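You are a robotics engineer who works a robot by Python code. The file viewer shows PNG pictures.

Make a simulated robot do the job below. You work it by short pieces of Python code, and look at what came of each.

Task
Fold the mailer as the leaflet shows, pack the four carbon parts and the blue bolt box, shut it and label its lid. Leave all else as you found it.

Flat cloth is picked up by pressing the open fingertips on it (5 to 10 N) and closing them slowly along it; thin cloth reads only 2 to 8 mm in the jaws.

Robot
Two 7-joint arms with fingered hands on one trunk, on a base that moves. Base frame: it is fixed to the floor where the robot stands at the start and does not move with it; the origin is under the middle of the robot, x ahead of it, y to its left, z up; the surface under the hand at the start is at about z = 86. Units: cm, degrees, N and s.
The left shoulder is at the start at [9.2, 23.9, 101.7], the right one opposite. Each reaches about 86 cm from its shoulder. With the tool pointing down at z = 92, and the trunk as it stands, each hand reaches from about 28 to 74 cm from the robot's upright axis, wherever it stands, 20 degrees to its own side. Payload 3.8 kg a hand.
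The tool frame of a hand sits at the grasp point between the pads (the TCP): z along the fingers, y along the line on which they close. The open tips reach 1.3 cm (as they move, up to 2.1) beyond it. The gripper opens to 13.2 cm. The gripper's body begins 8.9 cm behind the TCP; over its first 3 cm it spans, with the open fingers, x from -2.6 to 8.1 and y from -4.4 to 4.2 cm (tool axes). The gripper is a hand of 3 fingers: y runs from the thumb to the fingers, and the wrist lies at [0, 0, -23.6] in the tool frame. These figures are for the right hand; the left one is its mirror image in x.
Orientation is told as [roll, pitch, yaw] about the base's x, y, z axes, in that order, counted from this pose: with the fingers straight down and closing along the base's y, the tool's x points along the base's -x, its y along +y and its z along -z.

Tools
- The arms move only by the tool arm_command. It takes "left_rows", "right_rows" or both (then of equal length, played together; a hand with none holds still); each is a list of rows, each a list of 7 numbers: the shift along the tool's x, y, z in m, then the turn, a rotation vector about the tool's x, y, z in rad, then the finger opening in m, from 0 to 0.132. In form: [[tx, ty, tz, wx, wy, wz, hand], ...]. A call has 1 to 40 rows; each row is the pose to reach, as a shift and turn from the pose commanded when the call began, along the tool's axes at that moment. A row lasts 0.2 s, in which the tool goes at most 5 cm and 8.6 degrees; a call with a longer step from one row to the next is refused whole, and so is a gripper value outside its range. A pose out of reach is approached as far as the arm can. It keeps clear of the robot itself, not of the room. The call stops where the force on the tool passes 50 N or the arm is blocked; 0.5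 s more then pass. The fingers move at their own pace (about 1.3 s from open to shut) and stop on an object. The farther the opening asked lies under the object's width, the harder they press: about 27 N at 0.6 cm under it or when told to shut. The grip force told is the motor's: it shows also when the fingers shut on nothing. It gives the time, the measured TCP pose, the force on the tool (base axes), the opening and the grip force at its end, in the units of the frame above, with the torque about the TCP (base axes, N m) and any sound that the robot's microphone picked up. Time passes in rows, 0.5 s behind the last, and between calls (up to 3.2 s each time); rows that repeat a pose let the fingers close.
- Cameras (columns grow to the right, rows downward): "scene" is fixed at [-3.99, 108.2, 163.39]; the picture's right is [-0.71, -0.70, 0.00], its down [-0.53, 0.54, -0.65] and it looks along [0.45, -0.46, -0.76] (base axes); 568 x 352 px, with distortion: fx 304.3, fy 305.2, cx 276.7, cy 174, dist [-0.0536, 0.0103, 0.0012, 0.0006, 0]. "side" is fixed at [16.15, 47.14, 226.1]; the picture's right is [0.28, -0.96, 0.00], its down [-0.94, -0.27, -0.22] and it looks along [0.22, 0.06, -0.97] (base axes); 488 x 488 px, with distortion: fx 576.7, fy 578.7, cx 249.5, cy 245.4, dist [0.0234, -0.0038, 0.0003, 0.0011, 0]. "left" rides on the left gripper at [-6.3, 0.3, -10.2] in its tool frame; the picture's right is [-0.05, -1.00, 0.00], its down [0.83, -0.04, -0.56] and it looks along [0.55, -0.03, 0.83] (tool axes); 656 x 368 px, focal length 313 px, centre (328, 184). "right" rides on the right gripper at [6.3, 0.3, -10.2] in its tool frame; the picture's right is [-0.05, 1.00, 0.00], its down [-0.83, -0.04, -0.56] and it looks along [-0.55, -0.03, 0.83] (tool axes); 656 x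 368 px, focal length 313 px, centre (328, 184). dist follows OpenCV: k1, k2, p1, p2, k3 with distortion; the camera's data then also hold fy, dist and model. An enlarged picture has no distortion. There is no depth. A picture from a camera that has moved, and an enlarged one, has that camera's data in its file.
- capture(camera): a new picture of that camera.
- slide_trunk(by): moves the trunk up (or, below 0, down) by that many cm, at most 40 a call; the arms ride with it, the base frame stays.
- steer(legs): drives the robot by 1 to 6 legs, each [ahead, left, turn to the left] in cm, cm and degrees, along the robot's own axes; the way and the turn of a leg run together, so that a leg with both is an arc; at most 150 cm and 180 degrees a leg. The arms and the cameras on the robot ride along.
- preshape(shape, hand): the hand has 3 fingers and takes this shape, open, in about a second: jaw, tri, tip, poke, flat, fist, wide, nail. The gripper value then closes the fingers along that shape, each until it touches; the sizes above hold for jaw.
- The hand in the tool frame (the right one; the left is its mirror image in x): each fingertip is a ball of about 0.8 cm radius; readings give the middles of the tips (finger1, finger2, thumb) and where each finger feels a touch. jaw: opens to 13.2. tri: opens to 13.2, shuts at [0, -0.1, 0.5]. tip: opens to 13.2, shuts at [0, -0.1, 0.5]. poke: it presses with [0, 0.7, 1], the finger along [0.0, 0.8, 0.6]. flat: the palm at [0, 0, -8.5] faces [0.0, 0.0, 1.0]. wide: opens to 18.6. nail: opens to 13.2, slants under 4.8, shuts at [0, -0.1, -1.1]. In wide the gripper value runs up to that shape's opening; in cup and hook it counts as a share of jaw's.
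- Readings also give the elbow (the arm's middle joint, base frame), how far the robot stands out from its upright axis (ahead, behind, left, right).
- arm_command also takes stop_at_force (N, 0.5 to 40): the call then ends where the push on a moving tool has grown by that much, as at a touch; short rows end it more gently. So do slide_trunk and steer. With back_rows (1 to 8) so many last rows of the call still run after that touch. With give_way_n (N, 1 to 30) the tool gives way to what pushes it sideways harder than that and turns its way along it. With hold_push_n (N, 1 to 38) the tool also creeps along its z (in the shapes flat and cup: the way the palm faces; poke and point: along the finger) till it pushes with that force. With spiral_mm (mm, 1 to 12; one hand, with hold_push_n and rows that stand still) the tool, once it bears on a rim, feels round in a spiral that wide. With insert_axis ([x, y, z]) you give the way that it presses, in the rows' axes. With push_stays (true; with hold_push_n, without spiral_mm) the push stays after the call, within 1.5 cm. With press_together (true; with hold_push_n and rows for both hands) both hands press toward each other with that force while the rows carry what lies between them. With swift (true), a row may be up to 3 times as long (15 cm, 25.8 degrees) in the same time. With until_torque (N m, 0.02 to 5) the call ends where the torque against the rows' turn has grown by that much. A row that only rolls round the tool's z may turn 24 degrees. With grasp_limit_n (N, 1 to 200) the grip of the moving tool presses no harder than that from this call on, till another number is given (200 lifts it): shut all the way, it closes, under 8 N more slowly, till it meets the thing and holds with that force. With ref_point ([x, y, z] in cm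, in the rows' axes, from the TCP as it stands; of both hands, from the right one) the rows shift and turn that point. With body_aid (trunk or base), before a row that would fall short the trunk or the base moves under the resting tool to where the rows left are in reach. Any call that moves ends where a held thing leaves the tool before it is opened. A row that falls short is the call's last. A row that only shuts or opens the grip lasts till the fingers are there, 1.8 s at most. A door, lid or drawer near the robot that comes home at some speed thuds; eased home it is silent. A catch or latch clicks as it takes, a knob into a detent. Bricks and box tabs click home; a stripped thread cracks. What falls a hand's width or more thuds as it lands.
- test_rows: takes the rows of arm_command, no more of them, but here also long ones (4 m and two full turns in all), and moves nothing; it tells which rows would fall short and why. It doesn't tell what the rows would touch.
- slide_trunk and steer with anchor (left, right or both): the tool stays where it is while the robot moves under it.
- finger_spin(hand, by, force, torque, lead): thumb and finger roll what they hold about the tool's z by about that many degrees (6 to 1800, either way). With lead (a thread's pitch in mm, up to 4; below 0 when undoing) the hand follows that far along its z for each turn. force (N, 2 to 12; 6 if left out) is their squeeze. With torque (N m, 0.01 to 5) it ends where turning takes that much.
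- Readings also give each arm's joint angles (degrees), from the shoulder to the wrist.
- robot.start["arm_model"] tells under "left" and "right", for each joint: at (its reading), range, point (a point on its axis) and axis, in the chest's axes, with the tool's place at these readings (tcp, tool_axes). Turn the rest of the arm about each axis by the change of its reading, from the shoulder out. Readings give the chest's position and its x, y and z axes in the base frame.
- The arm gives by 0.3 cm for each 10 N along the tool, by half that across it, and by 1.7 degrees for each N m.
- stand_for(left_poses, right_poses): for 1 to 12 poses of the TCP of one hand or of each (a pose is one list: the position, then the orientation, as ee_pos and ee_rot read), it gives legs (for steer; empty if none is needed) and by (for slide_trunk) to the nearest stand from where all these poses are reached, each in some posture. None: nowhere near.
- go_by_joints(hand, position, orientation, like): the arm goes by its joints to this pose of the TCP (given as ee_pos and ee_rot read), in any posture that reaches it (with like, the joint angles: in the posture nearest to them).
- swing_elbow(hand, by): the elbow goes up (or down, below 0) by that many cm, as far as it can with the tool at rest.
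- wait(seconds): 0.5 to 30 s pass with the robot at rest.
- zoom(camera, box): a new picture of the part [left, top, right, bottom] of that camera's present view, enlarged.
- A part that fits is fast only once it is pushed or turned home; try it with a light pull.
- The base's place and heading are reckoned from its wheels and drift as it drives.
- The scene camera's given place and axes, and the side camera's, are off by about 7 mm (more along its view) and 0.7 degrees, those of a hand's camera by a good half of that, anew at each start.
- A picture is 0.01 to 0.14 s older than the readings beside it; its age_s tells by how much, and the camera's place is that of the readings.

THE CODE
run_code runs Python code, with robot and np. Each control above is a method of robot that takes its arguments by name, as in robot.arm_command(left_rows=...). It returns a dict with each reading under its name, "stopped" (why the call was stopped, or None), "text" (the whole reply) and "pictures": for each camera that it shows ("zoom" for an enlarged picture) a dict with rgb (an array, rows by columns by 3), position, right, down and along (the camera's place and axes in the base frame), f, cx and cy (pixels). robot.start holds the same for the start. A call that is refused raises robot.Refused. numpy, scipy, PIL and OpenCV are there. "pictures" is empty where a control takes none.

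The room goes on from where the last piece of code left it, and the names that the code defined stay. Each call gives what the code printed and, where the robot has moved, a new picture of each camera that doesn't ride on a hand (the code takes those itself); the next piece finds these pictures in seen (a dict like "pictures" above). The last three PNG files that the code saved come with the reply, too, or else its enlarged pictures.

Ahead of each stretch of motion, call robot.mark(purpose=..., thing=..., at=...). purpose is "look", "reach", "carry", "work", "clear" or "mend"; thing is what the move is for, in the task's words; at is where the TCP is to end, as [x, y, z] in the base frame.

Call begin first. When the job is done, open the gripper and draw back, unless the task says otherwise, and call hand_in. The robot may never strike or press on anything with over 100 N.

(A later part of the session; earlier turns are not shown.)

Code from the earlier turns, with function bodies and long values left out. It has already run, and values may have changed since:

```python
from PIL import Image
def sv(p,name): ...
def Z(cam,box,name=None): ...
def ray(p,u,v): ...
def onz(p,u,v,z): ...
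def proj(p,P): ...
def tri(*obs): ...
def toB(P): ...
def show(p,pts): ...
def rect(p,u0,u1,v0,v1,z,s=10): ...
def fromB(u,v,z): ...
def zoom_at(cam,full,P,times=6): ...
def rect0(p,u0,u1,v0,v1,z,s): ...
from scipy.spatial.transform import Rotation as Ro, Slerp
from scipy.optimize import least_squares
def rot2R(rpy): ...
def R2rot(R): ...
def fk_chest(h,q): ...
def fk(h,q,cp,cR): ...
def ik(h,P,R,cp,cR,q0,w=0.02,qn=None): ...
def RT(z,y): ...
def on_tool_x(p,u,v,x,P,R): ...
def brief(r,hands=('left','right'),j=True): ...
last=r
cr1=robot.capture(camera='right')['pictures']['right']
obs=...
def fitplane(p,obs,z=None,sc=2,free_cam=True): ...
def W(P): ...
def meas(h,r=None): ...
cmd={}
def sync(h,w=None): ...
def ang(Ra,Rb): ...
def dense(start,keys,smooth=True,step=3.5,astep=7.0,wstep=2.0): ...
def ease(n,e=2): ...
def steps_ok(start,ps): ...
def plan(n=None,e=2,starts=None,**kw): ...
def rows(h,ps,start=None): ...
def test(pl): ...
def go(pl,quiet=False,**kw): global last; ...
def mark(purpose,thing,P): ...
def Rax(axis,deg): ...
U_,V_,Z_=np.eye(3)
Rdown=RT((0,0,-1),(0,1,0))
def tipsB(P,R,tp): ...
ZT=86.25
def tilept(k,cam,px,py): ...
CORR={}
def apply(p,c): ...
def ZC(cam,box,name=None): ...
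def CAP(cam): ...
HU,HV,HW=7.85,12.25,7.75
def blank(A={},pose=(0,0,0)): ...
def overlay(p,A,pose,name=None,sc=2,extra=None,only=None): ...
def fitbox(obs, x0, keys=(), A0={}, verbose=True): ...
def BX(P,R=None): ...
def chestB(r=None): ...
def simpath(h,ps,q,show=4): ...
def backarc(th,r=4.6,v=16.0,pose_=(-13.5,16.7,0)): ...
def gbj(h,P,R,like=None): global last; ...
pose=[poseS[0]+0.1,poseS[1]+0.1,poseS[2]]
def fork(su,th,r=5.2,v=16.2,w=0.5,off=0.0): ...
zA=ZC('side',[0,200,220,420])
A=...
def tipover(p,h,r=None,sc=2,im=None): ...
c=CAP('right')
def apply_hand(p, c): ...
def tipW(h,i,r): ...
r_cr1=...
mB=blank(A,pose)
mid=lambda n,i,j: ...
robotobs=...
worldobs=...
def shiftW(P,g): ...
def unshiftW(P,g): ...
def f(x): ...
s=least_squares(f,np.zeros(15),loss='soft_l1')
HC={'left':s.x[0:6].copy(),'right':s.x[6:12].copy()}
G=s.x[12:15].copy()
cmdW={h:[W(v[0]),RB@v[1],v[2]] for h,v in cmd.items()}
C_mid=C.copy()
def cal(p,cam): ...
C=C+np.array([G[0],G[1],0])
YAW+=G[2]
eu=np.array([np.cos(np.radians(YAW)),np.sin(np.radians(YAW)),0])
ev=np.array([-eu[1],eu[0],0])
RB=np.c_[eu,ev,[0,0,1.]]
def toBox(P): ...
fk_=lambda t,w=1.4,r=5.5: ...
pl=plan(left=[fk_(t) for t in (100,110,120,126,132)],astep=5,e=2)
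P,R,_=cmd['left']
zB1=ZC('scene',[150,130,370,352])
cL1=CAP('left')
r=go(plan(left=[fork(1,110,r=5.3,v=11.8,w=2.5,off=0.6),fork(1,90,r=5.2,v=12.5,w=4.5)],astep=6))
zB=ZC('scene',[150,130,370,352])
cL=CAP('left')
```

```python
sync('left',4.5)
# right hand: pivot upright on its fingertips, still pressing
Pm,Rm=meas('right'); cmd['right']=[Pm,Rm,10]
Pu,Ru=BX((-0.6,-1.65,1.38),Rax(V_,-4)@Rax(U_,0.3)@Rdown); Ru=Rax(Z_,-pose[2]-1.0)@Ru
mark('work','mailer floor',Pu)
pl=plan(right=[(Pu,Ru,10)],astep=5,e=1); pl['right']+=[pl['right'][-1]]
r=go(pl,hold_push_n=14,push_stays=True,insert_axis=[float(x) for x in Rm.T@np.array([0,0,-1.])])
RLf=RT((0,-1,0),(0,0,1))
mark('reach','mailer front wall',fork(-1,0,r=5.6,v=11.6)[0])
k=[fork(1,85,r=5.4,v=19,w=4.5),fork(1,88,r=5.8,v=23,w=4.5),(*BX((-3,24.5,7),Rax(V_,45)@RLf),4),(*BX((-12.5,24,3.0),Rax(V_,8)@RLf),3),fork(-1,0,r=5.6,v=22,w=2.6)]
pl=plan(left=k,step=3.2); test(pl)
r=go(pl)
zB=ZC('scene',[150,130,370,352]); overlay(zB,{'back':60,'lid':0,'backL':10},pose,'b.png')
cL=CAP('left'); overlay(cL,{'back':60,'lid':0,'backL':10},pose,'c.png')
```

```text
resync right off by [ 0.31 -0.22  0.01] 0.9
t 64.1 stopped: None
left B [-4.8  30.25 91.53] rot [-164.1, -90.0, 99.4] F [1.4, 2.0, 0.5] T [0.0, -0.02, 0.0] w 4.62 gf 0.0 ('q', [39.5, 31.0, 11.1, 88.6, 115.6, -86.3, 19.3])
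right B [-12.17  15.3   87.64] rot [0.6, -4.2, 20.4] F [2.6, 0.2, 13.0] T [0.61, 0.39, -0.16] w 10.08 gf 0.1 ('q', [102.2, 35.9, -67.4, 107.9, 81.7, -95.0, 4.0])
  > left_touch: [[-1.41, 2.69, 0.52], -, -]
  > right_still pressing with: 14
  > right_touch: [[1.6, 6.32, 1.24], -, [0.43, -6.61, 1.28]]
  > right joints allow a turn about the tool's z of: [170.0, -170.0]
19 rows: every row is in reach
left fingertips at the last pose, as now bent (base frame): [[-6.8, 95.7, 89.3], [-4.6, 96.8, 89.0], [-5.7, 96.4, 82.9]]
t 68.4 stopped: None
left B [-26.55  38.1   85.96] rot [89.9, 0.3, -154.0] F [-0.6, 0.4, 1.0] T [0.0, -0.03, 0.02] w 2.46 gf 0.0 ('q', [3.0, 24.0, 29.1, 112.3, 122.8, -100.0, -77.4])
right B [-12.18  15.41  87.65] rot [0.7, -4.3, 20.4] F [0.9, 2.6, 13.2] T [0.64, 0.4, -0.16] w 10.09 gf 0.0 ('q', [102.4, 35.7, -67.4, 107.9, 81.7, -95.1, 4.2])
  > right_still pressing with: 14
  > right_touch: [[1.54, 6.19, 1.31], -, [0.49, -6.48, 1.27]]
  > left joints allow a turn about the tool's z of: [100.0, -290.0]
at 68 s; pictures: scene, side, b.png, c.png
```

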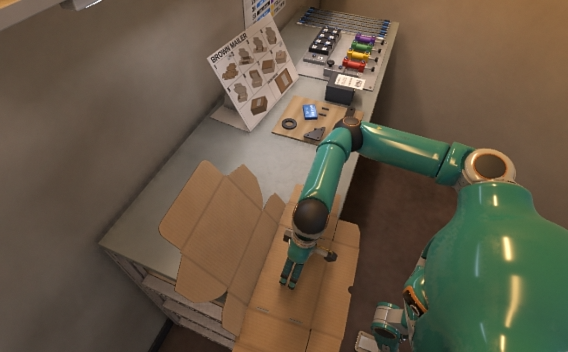

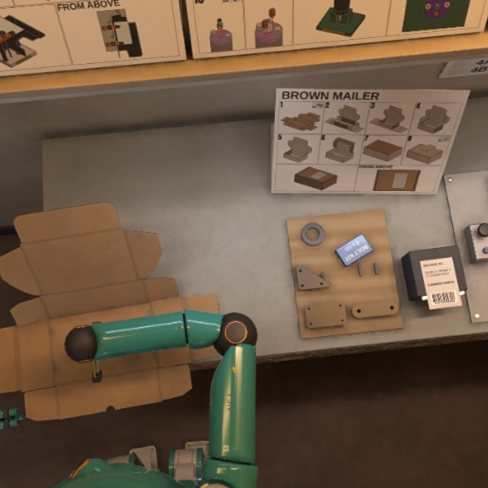

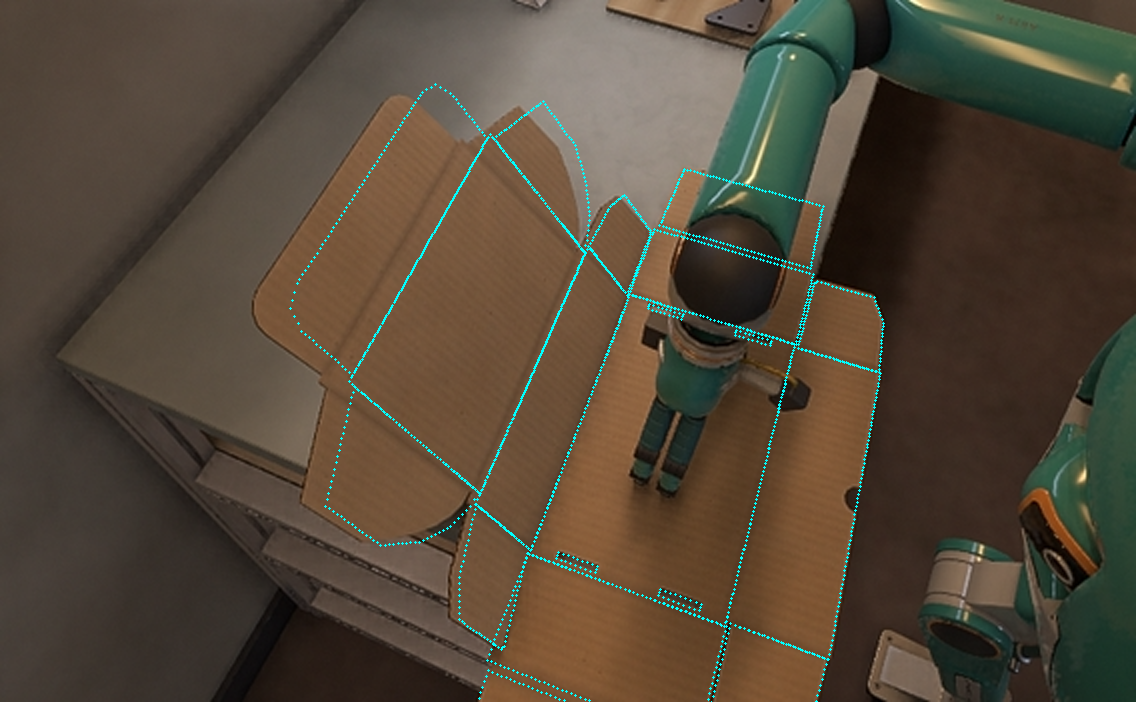

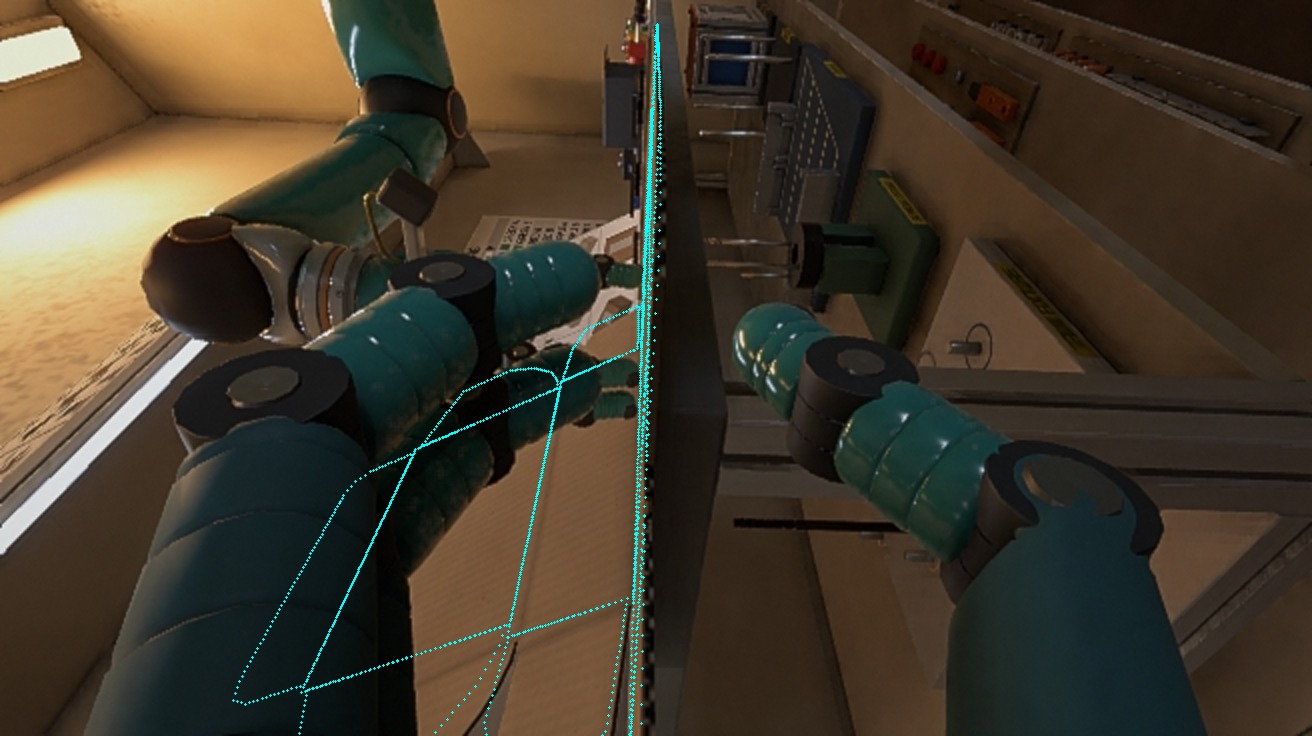

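```python
sync('left',2.6)
ff=lambda t,w=1.2,r=5.6,v=11.6:fork(-1,t,r=r,v=v,w=w,off=w/2-0.05)
r=go(plan(left=[fork(-1,0,r=5.6,v=14,w=2.2),fork(-1,0,r=5.6,v=11.6,w=1.6)],step=2.5),quiet=True)
mark('work','mailer front wall',ff(108)[0])
pl=plan(left=[ff(t) for t in np.linspace(0,108,19)[1:]],astep=6.5,e=2); pl['left']+=[pl['left'][-1]]*3
r=go(pl); print(r['left_fingertips'])
cL1=CAP('left'); overlay(cL1,{'back':55,'front':105},pose,'a.png')
r=go(plan(left=[fork(-1,85,r=5.2,v=12,w=2.5,off=0.6),fork(-1,60,r=4.6,v=14.0,w=4.5)],astep=6.5))
zB=ZC('scene',[150,130,370,352]); overlay(zB,{'back':55,'front':59},pose,'b.png')
cL=CAP('left'); overlay(cL,{'back':55,'front':59},pose,'c.png')
```

```text
t 75.4 stopped: None
left B [-18.64  28.33  91.5 ] rot [-90.6, -72.0, 25.5] F [-3.4, -1.9, 1.2] T [0.04, -0.03, -0.01] w 1.21 gf 0.0 ('q', [15.2, 41.2, 5.7, 117.5, 126.3, -69.3, 35.3])
right B [-12.13  15.39  87.85] rot [0.7, -4.3, 20.4] F [2.8, -1.0, 14.9] T [0.72, 0.46, -0.1] w 10.05 gf 0.1 ('q', [102.3, 35.9, -67.3, 108.0, 81.8, -95.1, 4.1])
  > left_mean force: [-3.6, -0.91, 0.86]
  > left_touch: [-, -, [-0.01, -0.79, 0.4]]
  > right_mean force: [2.9, 0.0, 14.22]
  > right_still pressing with: 14
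  > right_touch: [[1.6, 6.09, 1.27], -, [0.51, -6.54, 1.33]]
  > left joints allow a turn about the tool's z of: [220.0, -170.0]
[[-1.21, 1.37, 0.41], [1.16, 1.4, 0.47], [-0.05, -1.48, 0.39]]
t 77.9 stopped: None
left B [-23.02  30.68  90.33] rot [89.9, -60.2, -154.6] F [-1.0, -0.3, -0.8] T [0.04, -0.01, -0.01] w 4.4 gf 0.1 ('q', [7.3, 31.2, 15.9, 121.7, 121.9, -80.7, -10.5])
right B [-12.22  15.33  87.63] rot [0.7, -4.2, 20.5] F [3.0, -3.4, 15.1] T [0.65, 0.46, -0.07] w 10.12 gf 0.1 ('q', [102.2, 36.1, -67.3, 108.2, 81.8, -95.1, 4.0])
  > right_still pressing with: 14
  > right_touch: [[1.61, 6.11, 1.35], -, [0.48, -6.57, 1.24]]
  > left joints allow a turn about the tool's z of: [170.0, -220.0]
at 78 s; pictures: scene, side, a.png, b.png, c.png
```

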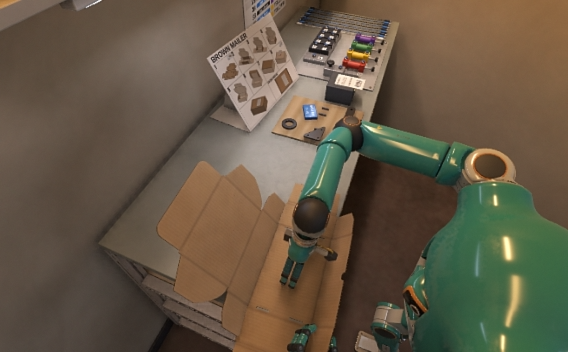

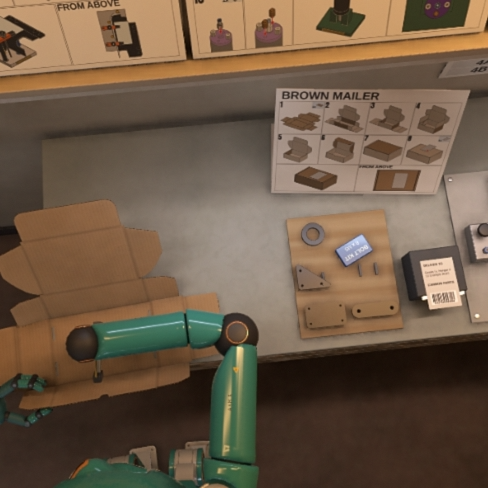

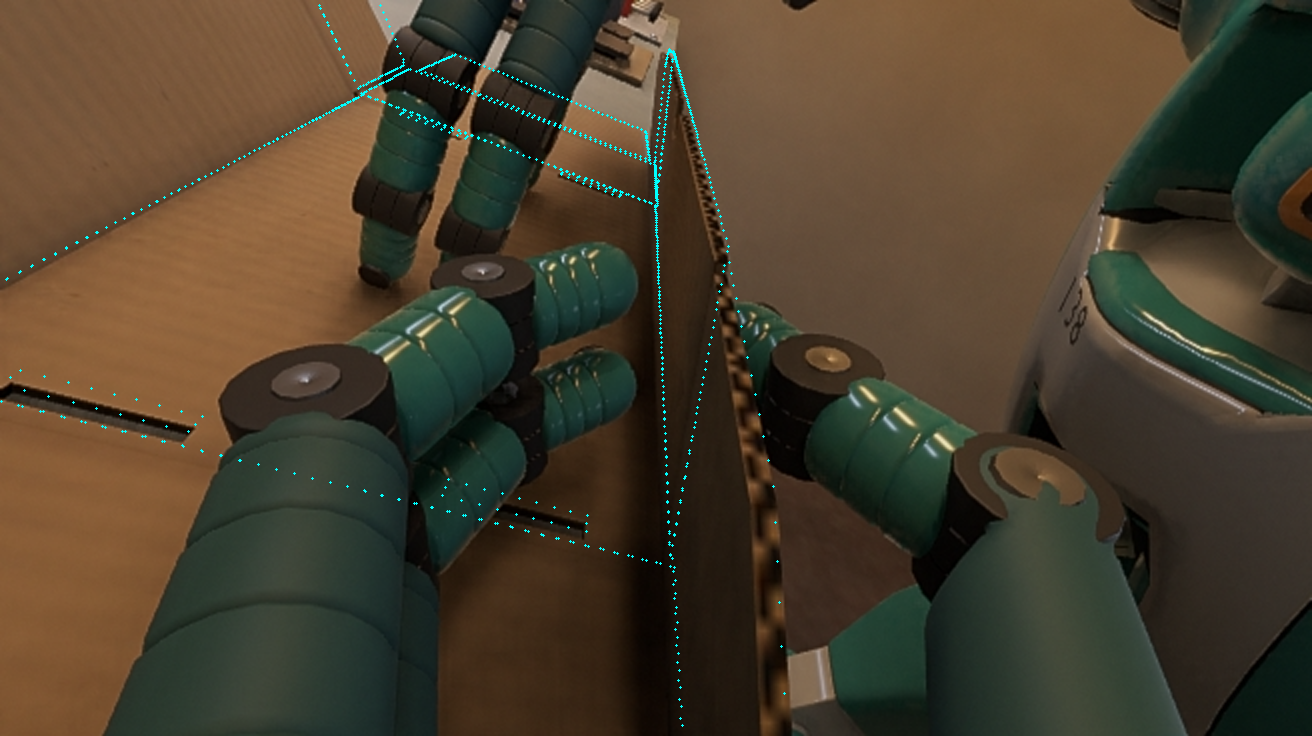

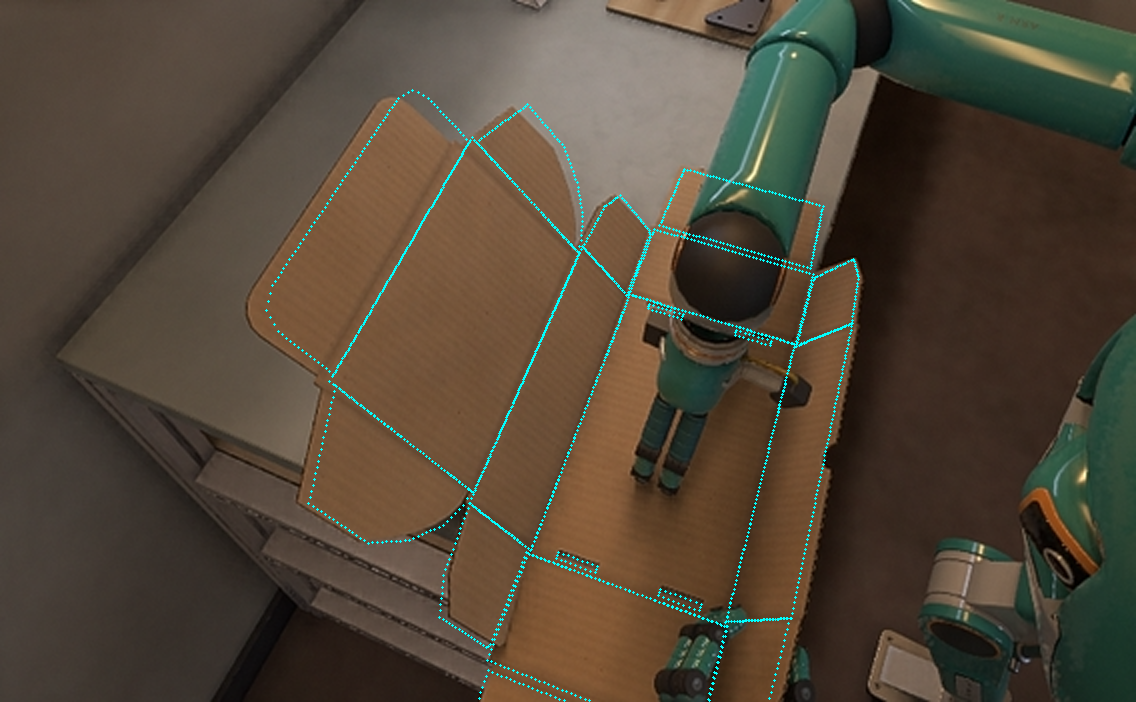

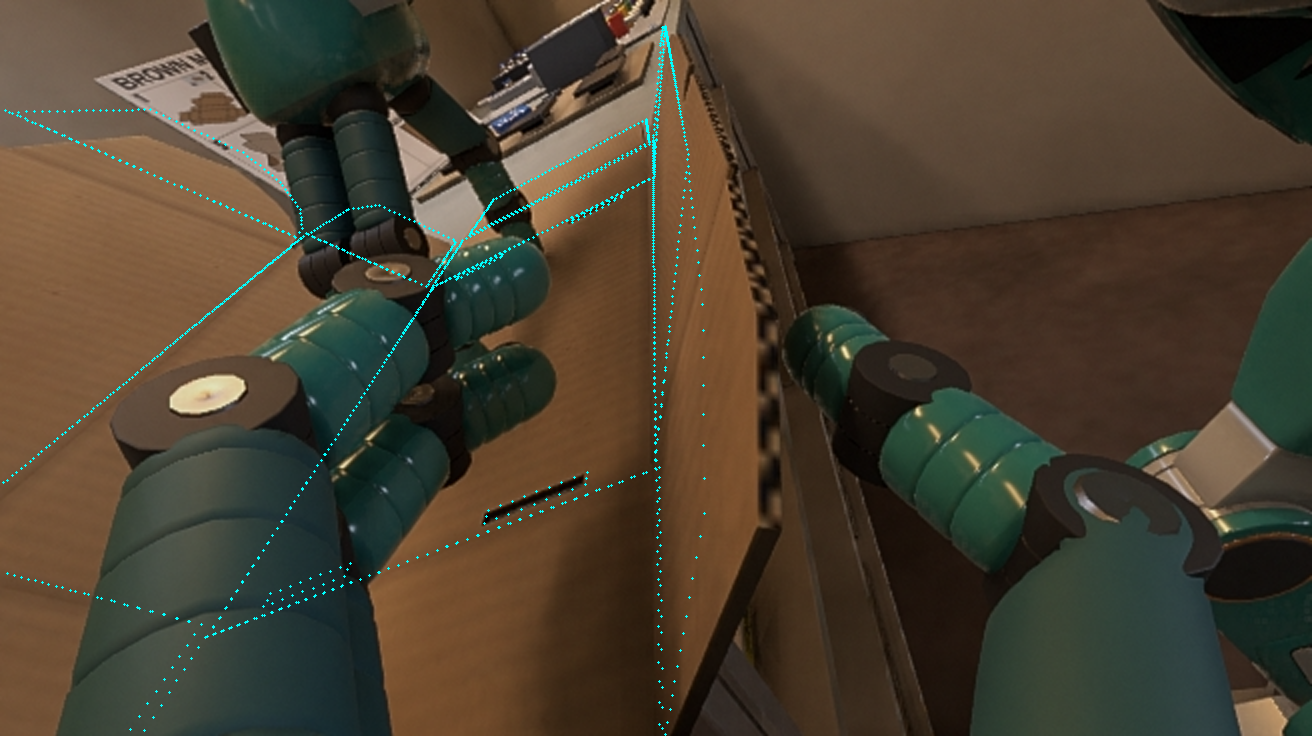

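```python
sync('left',4.5)
def wallax(su,th):
    t=np.radians(th); return np.array([su*np.cos(t),0,np.sin(t)]),np.array([-su*np.sin(t),0,np.cos(t)])
def earpose(su,sv_,th,phi,s=4.6,r=4.4,w=4.5,gap=0.95,tilt=12,dv=0):
    rh,nh=wallax(su,th); p=np.radians(phi)
    sh=np.cos(p)*sv_*V_+np.sin(p)*nh; mh=np.sin(p)*sv_*V_-np.cos(p)*nh
    ball=np.array([su*HU,sv_*11.95,-0.08])+r*rh+s*sh+gap*mh+sv_*V_*dv
    z=-sv_*V_*np.cos(np.radians(tilt))-rh*np.sin(np.radians(tilt))
    y=nh if su<0 else -nh           # the thumb pushes a front ear, the fingers a back ear
    R=RT(z,y); P=ball+nh*(w/2+0.85)-0.45*z
    return [*BX(P,R),w]
mark('work','mailer front left ear',earpose(-1,1,46,118)[0])
ks=[earpose(-1,1,50,0)]+[earpose(-1,1,th,p) for th,p in ((53,25),(53,50),(51,75),(48,98),(45,118))]
pl=plan(left=ks,step=1.3,e=2); pl['left']+=[pl['left'][-1]]*2; test(pl)
r=go(pl)
cL1=CAP('left'); overlay(cL1,{'back':53,'front':46,'frontL':116},pose,'a.png')
mark('reach','mailer back left ear',earpose(1,1,53,0)[0])
ks=[earpose(-1,1,49,80,dv=1.0),earpose(-1,1,49,60,dv=7),(*BX((3,25,8.5),RT((0,-1,-0.21),(1,0,0))),4.5),earpose(1,1,53,0,gap=1.6,dv=6),earpose(1,1,53,0,gap=1.5,dv=0.3)]
pl=plan(left=ks,step=3); test(pl)
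r=go(pl)
zB=ZC('scene',[150,130,370,352]); overlay(zB,{'back':53,'front':49,'frontL':55},pose,'b.png')
cL=CAP('left'); overlay(cL,{'back':53,'front':49,'frontL':55},pose,'c.png')
```

```text
15 rows: every row is in reach
left fingertips at the last pose, as now bent (base frame): [[7.3, 90.3, 97.5], [8.6, 91.5, 95.9], [3.9, 89.1, 92.3]]
t 81.4 stopped: None
left B [-18.35  27.85  94.64] rot [78.5, -43.6, -138.0] F [-0.6, 0.5, 0.5] T [0.0, 0.01, -0.04] w 4.45 gf 0.1 ('q', [15.4, 34.7, 15.9, 131.2, 107.9, -70.6, -5.6])
right B [-12.22  15.33  87.65] rot [0.7, -4.2, 20.5] F [2.7, -2.1, 14.5] T [0.62, 0.43, -0.08] w 10.15 gf 0.1 ('q', [102.3, 36.1, -67.2, 108.2, 81.9, -95.1, 4.0])
  > left_mean force: [0.3, 1.42, 0.83]
  > left_touch: [-, -, [-0.47, -3.48, 1.41]]
  > right_mean force: [2.53, -2.64, 15.7]
  > right_still pressing with: 14
  > right_touch: [[1.52, 6.17, 1.43], -, [0.56, -6.53, 1.32]]
  > left joints allow a turn about the tool's z of: [170.0, -220.0]
19 rows: every row is in reach
left fingertips at the last pose, as now bent (base frame): [[19.6, 103.1, 89.7], [18.1, 102.9, 87.8], [14.4, 101.0, 92.5]]
t 85.6 stopped: None
left B [-3.8  34.78 90.72] rot [-74.1, -51.5, 5.6] F [-1.3, 0.5, 0.1] T [-0.03, -0.01, 0.0] w 4.45 gf 0.0 ('q', [46.8, 51.4, -7.2, 77.1, 130.3, -87.3, 46.4])
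right B [-12.23  15.35  87.64] rot [0.7, -4.2, 20.5] F [2.8, -2.7, 14.7] T [0.7, 0.46, -0.08] w 10.16 gf 0.0 ('q', [102.3, 36.1, -67.2, 108.2, 81.8, -95.1, 4.0])
  > right_still pressing with: 14
  > right_touch: [[1.56, 6.24, 1.42], -, [0.5, -6.53, 1.34]]
  > left joints allow a turn about the tool's z of: [230.0, -140.0]
at 86 s; pictures: scene, side, a.png, b.png, c.png
```

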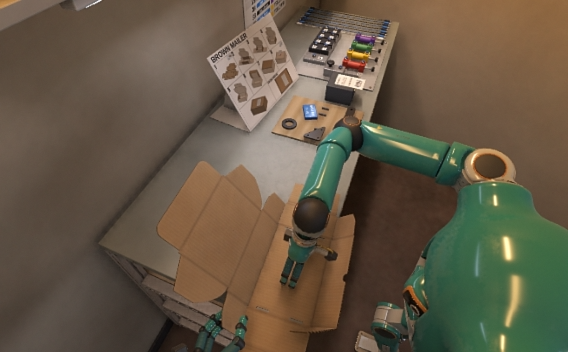

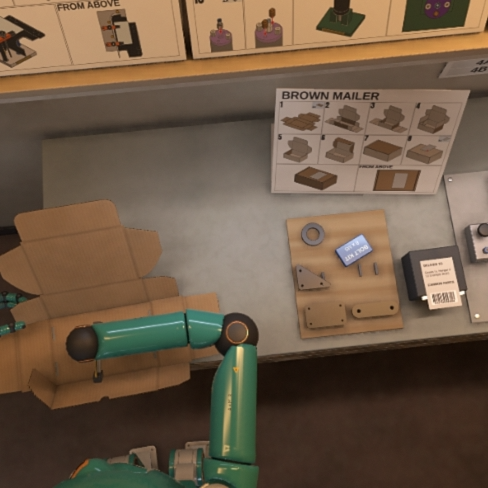

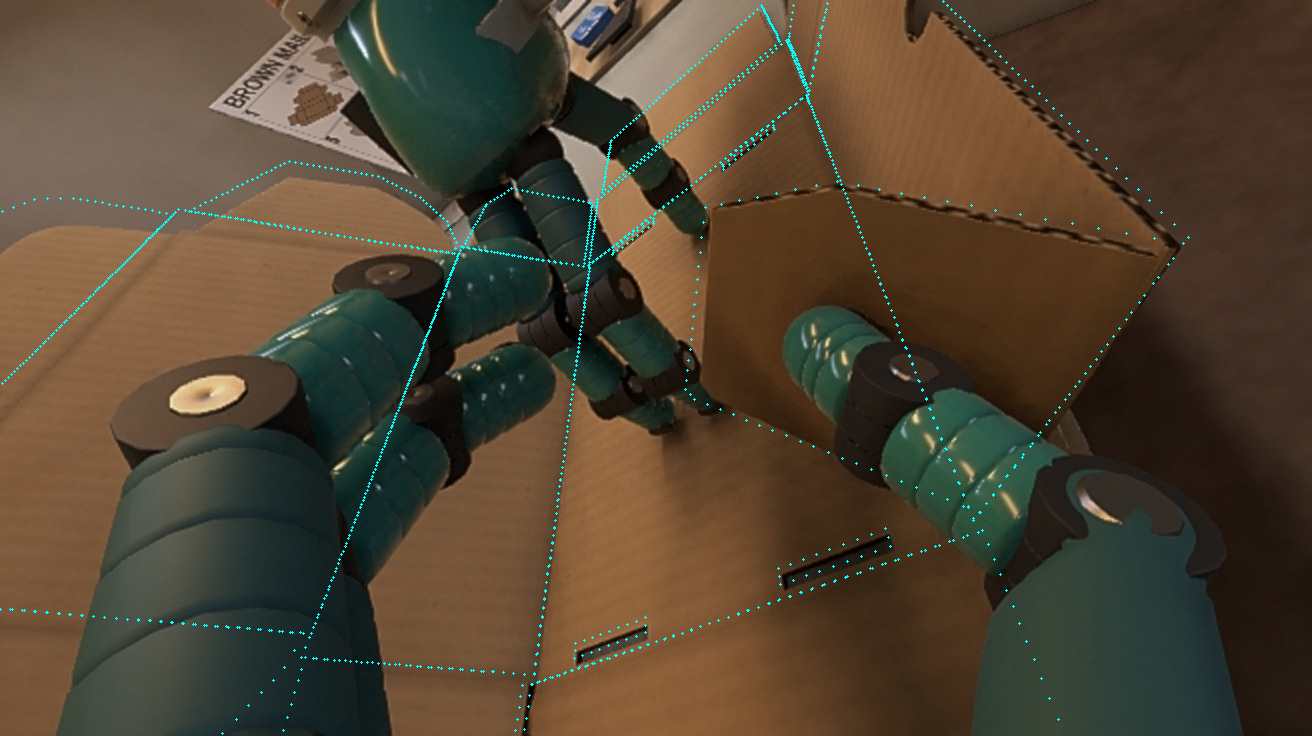

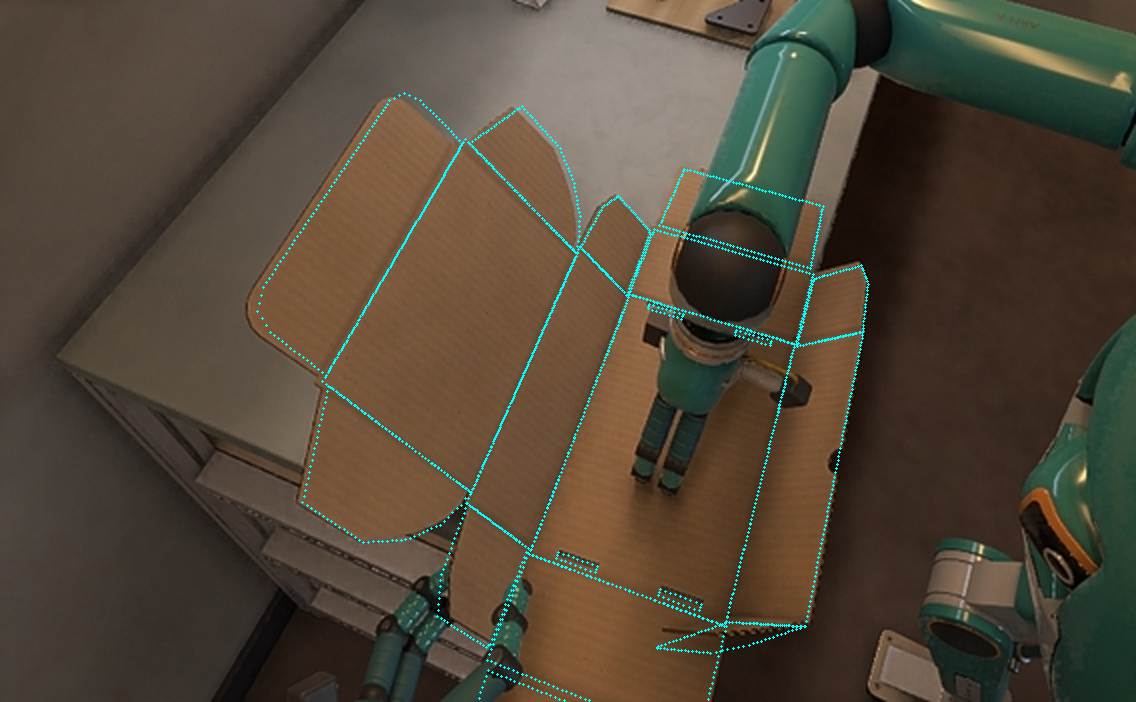

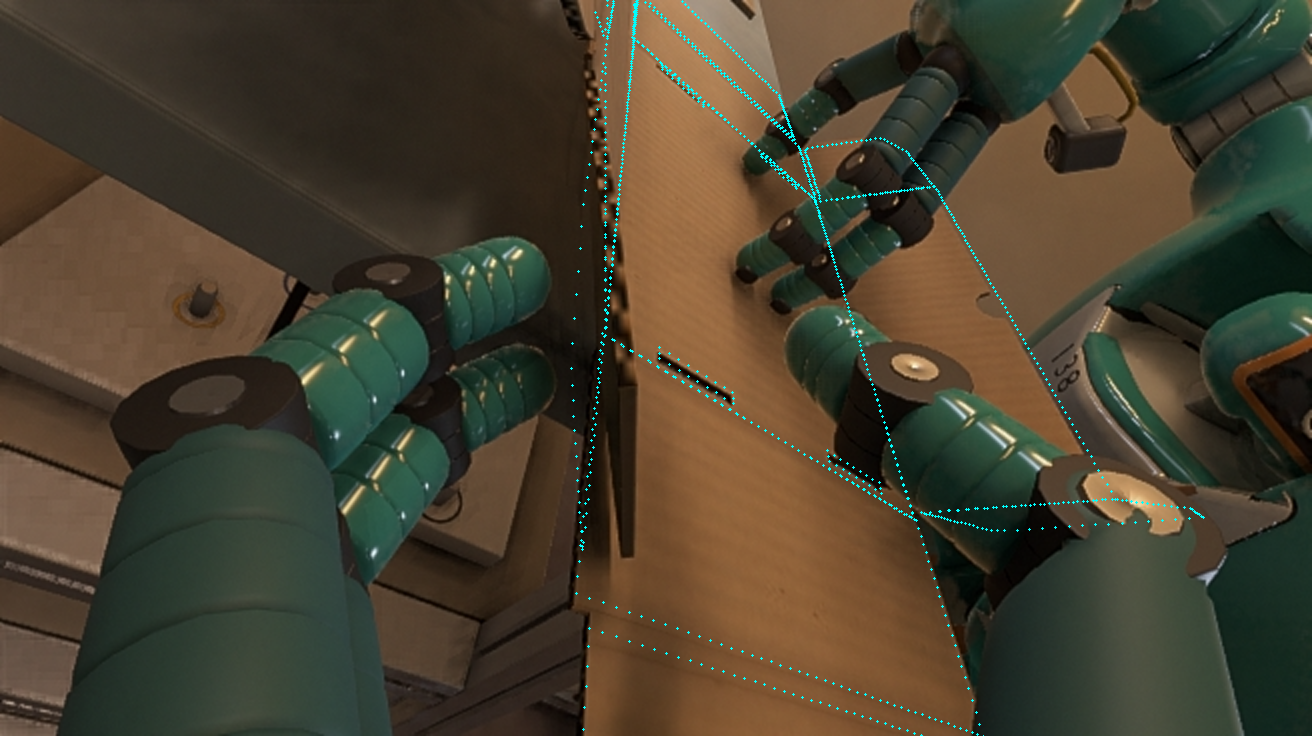

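```python
sync('left',4.5)
def crease(su,sv_,th,phi,s=3.9,r=5.0,tilt=10,clear=0.6,gap=1.0,dv=0,wmin=0.2):
    # one digit rolls the ear round its crease, the opposite one stays behind the wall
    rh,nh=wallax(su,th); p=np.radians(phi)
    vT=s*np.cos(p)+gap*np.sin(p)+dv; nT=s*np.sin(p)-gap*np.cos(p)
    nF=min(nT-1.7-wmin,-0.92-clear); w=nT-nF-1.7
    z=-sv_*V_*np.cos(np.radians(tilt))-rh*np.sin(np.radians(tilt))
    y=nh if su<0 else -nh
    P=np.array([su*HU,sv_*11.95,-0.08])+r*rh+sv_*V_*vT+nh*(nT+nF)/2-0.45*z
    return [*BX(P,RT(z,y)),w]
mark('work','mailer back left ear',crease(1,1,62,168,tilt=2,clear=0)[0])
ks=[earpose(1,1,53,0,gap=1.5,dv=4.6,w=3.0),crease(1,1,53,0,s=4.6,gap=1.9,dv=4.6),crease(1,1,53,0,s=4.6,gap=1.6)]
pl=plan(left=ks,step=2.0,e=1)
ks=[crease(1,1,55,25,s=4.4),crease(1,1,56,50,s=4.2),crease(1,1,54,75),crease(1,1,53,95,tilt=8),crease(1,1,53,120,tilt=5,clear=0.4),crease(1,1,57,145,tilt=3,clear=0.1),crease(1,1,61,168,tilt=2,clear=0)]
pl2=plan(starts={'left':pl['left'][-1]},left=ks,step=1.0,wstep=1.0,e=1)
pl['left']+=pl2['left']+[pl2['left'][-1]]*3; test(pl)
r=go(pl,grasp_limit_n=7); print(r['left_fingertips'])
cL1=CAP('left'); overlay(cL1,{'back':61,'front':49,'frontL':63,'backL':165},pose,'a.png')
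zB=ZC('scene',[190,230,350,352]); overlay(zB,{'back':61,'front':49,'frontL':63,'backL':165},pose,'b.png')
```

```text
24 rows: every row is in reach
left fingertips at the last pose, as now bent (base frame): [[23.9, 96.2, 90.3], [22.8, 95.7, 88.2], [18.4, 93.7, 92.3]]
t 90.9 stopped: None
left B [-2.5  26.63 90.72] rot [-86.6, -60.8, 21.3] F [1.3, -0.3, 0.6] T [0.03, -0.01, -0.02] w 2.11 gf 6.9 ('q', [44.4, 40.9, -7.0, 84.7, 126.2, -73.5, 41.4])
right B [-12.23  15.38  87.59] rot [0.6, -4.3, 20.6] F [2.6, -0.9, 13.1] T [0.55, 0.39, -0.04] w 10.02 gf 0.1 ('q', [102.2, 35.9, -67.4, 108.0, 81.8, -95.1, 3.9])
  > left_mean force: [1.33, -0.33, -0.01]
  > left_touch: [[-1.16, 0.61, 0.44], [1.16, 0.63, 0.46], [-0.02, -1.32, 0.64]]
  > right_mean force: [2.11, -1.85, 14.23]
  > right_still pressing with: 14
  > right_touch: [[1.61, 6.21, 1.3], -, [0.47, -6.52, 1.32]]
  > left joints allow a turn about the tool's z of: [220.0, -150.0]
[[-1.25, 1.3, 0.42], [1.23, 1.28, 0.4], [0.0, -2.1, 0.31]]
at 92 s; pictures: scene, side, a.png, b.png
```

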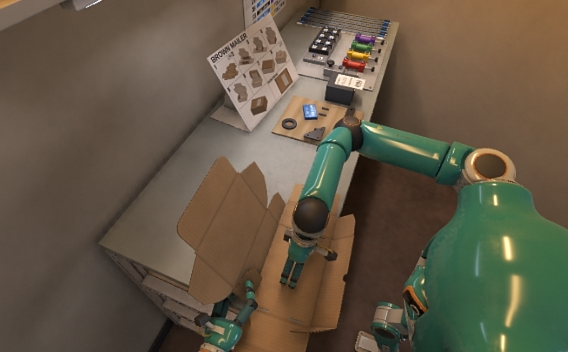

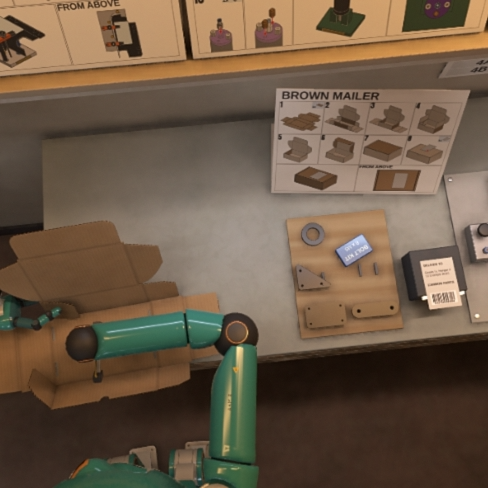

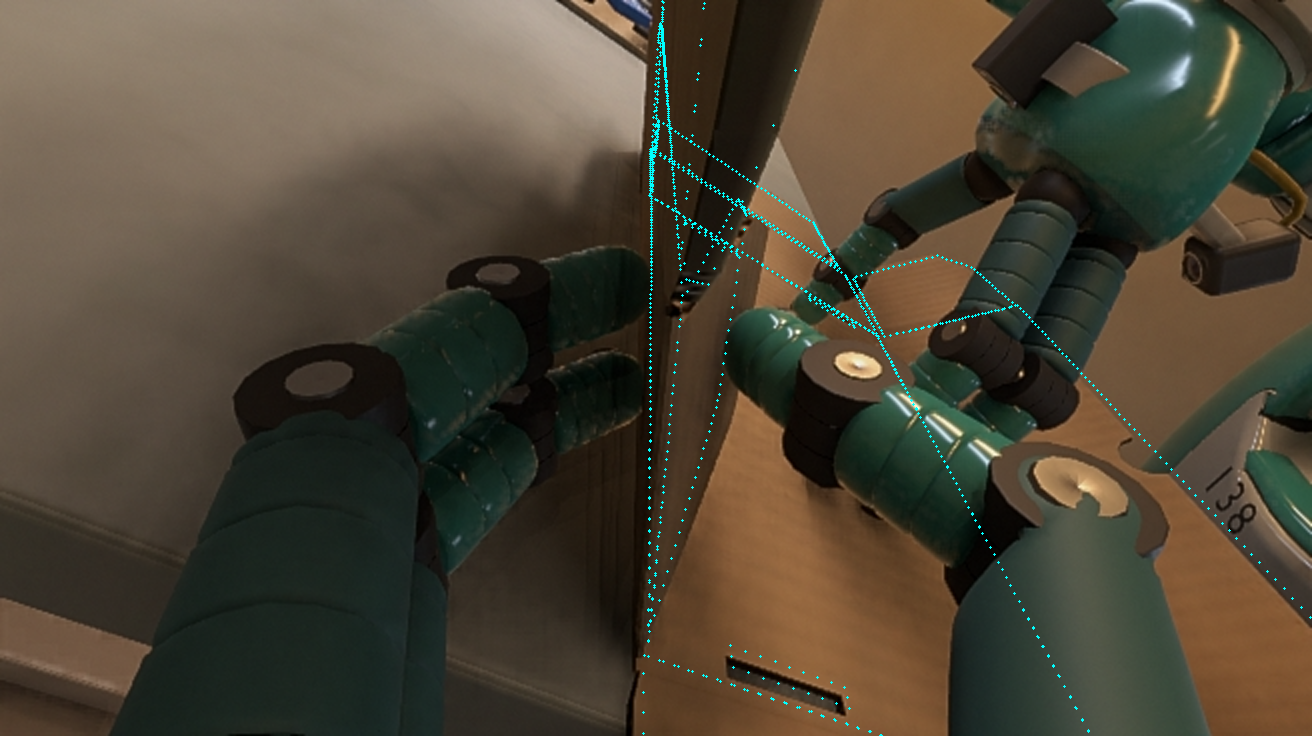

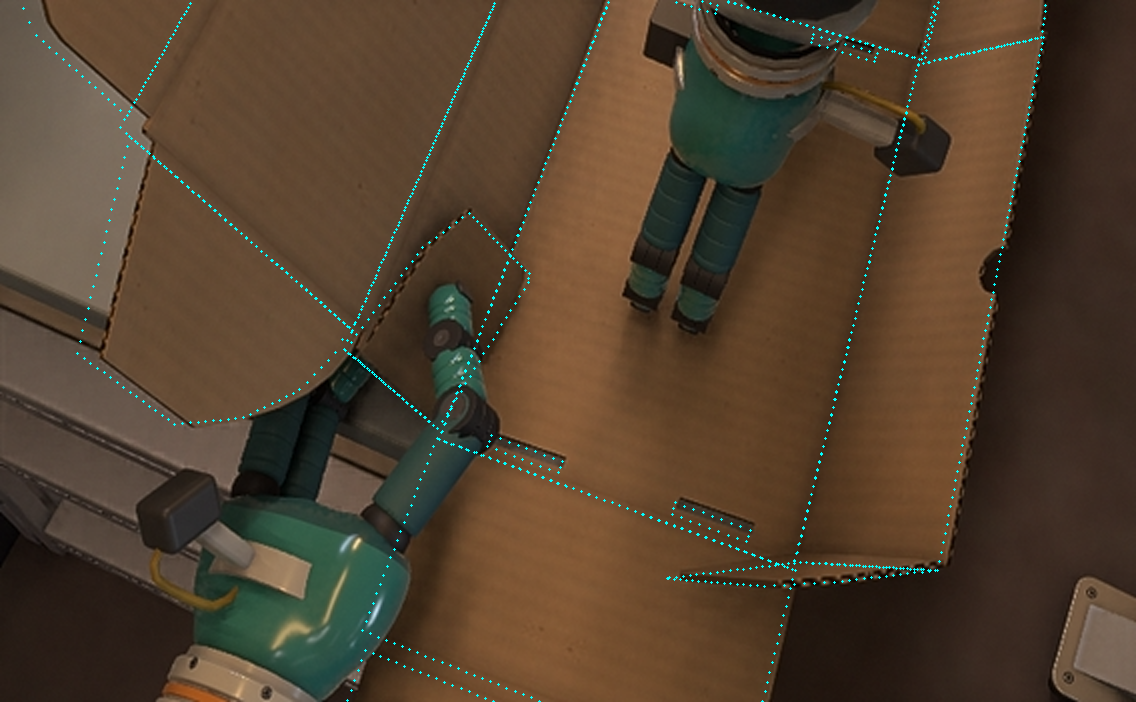

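```python
mark('clear','mailer back left ear',BX((2,20,8)))
ks=[crease(1,1,56,125,tilt=4,clear=0.5,gap=1.2),crease(1,1,54,90,tilt=8,gap=1.3,dv=0.5),crease(1,1,54,80,tilt=10,gap=1.3,dv=5.5)]
r=go(plan(left=ks,step=2.2,wstep=1.5,e=1))
zB=ZC('scene',[190,230,350,352]); overlay(zB,{'back':54,'front':49,'frontL':63,'backL':90},pose,'b.png')
cL1=CAP('left'); overlay(cL1,{'back':54,'front':49,'frontL':63,'backL':90},pose,'a.png')
```

```text
t 94.4 stopped: None
left B [-3.06 37.68 90.97] rot [-77.0, -52.8, 9.1] F [-0.5, 0.1, 0.8] T [0.03, 0.05, 0.02] w 3.69 gf 0.0 ('q', [46.9, 52.0, -5.5, 71.8, 132.3, -90.5, 43.0])
right B [-12.23  15.37  87.61] rot [0.6, -4.3, 20.6] F [1.6, -2.0, 12.9] T [0.67, 0.48, -0.05] w 10.04 gf 0.1 ('q', [102.2, 36.0, -67.3, 108.1, 81.8, -95.1, 3.9])
  > right_still pressing with: 14
  > right_touch: [[1.52, 6.2, 1.27], -, -]
  > left joints allow a turn about the tool's z of: [220.0, -140.0]
at 94 s; pictures: scene, side, b.png, a.png
```

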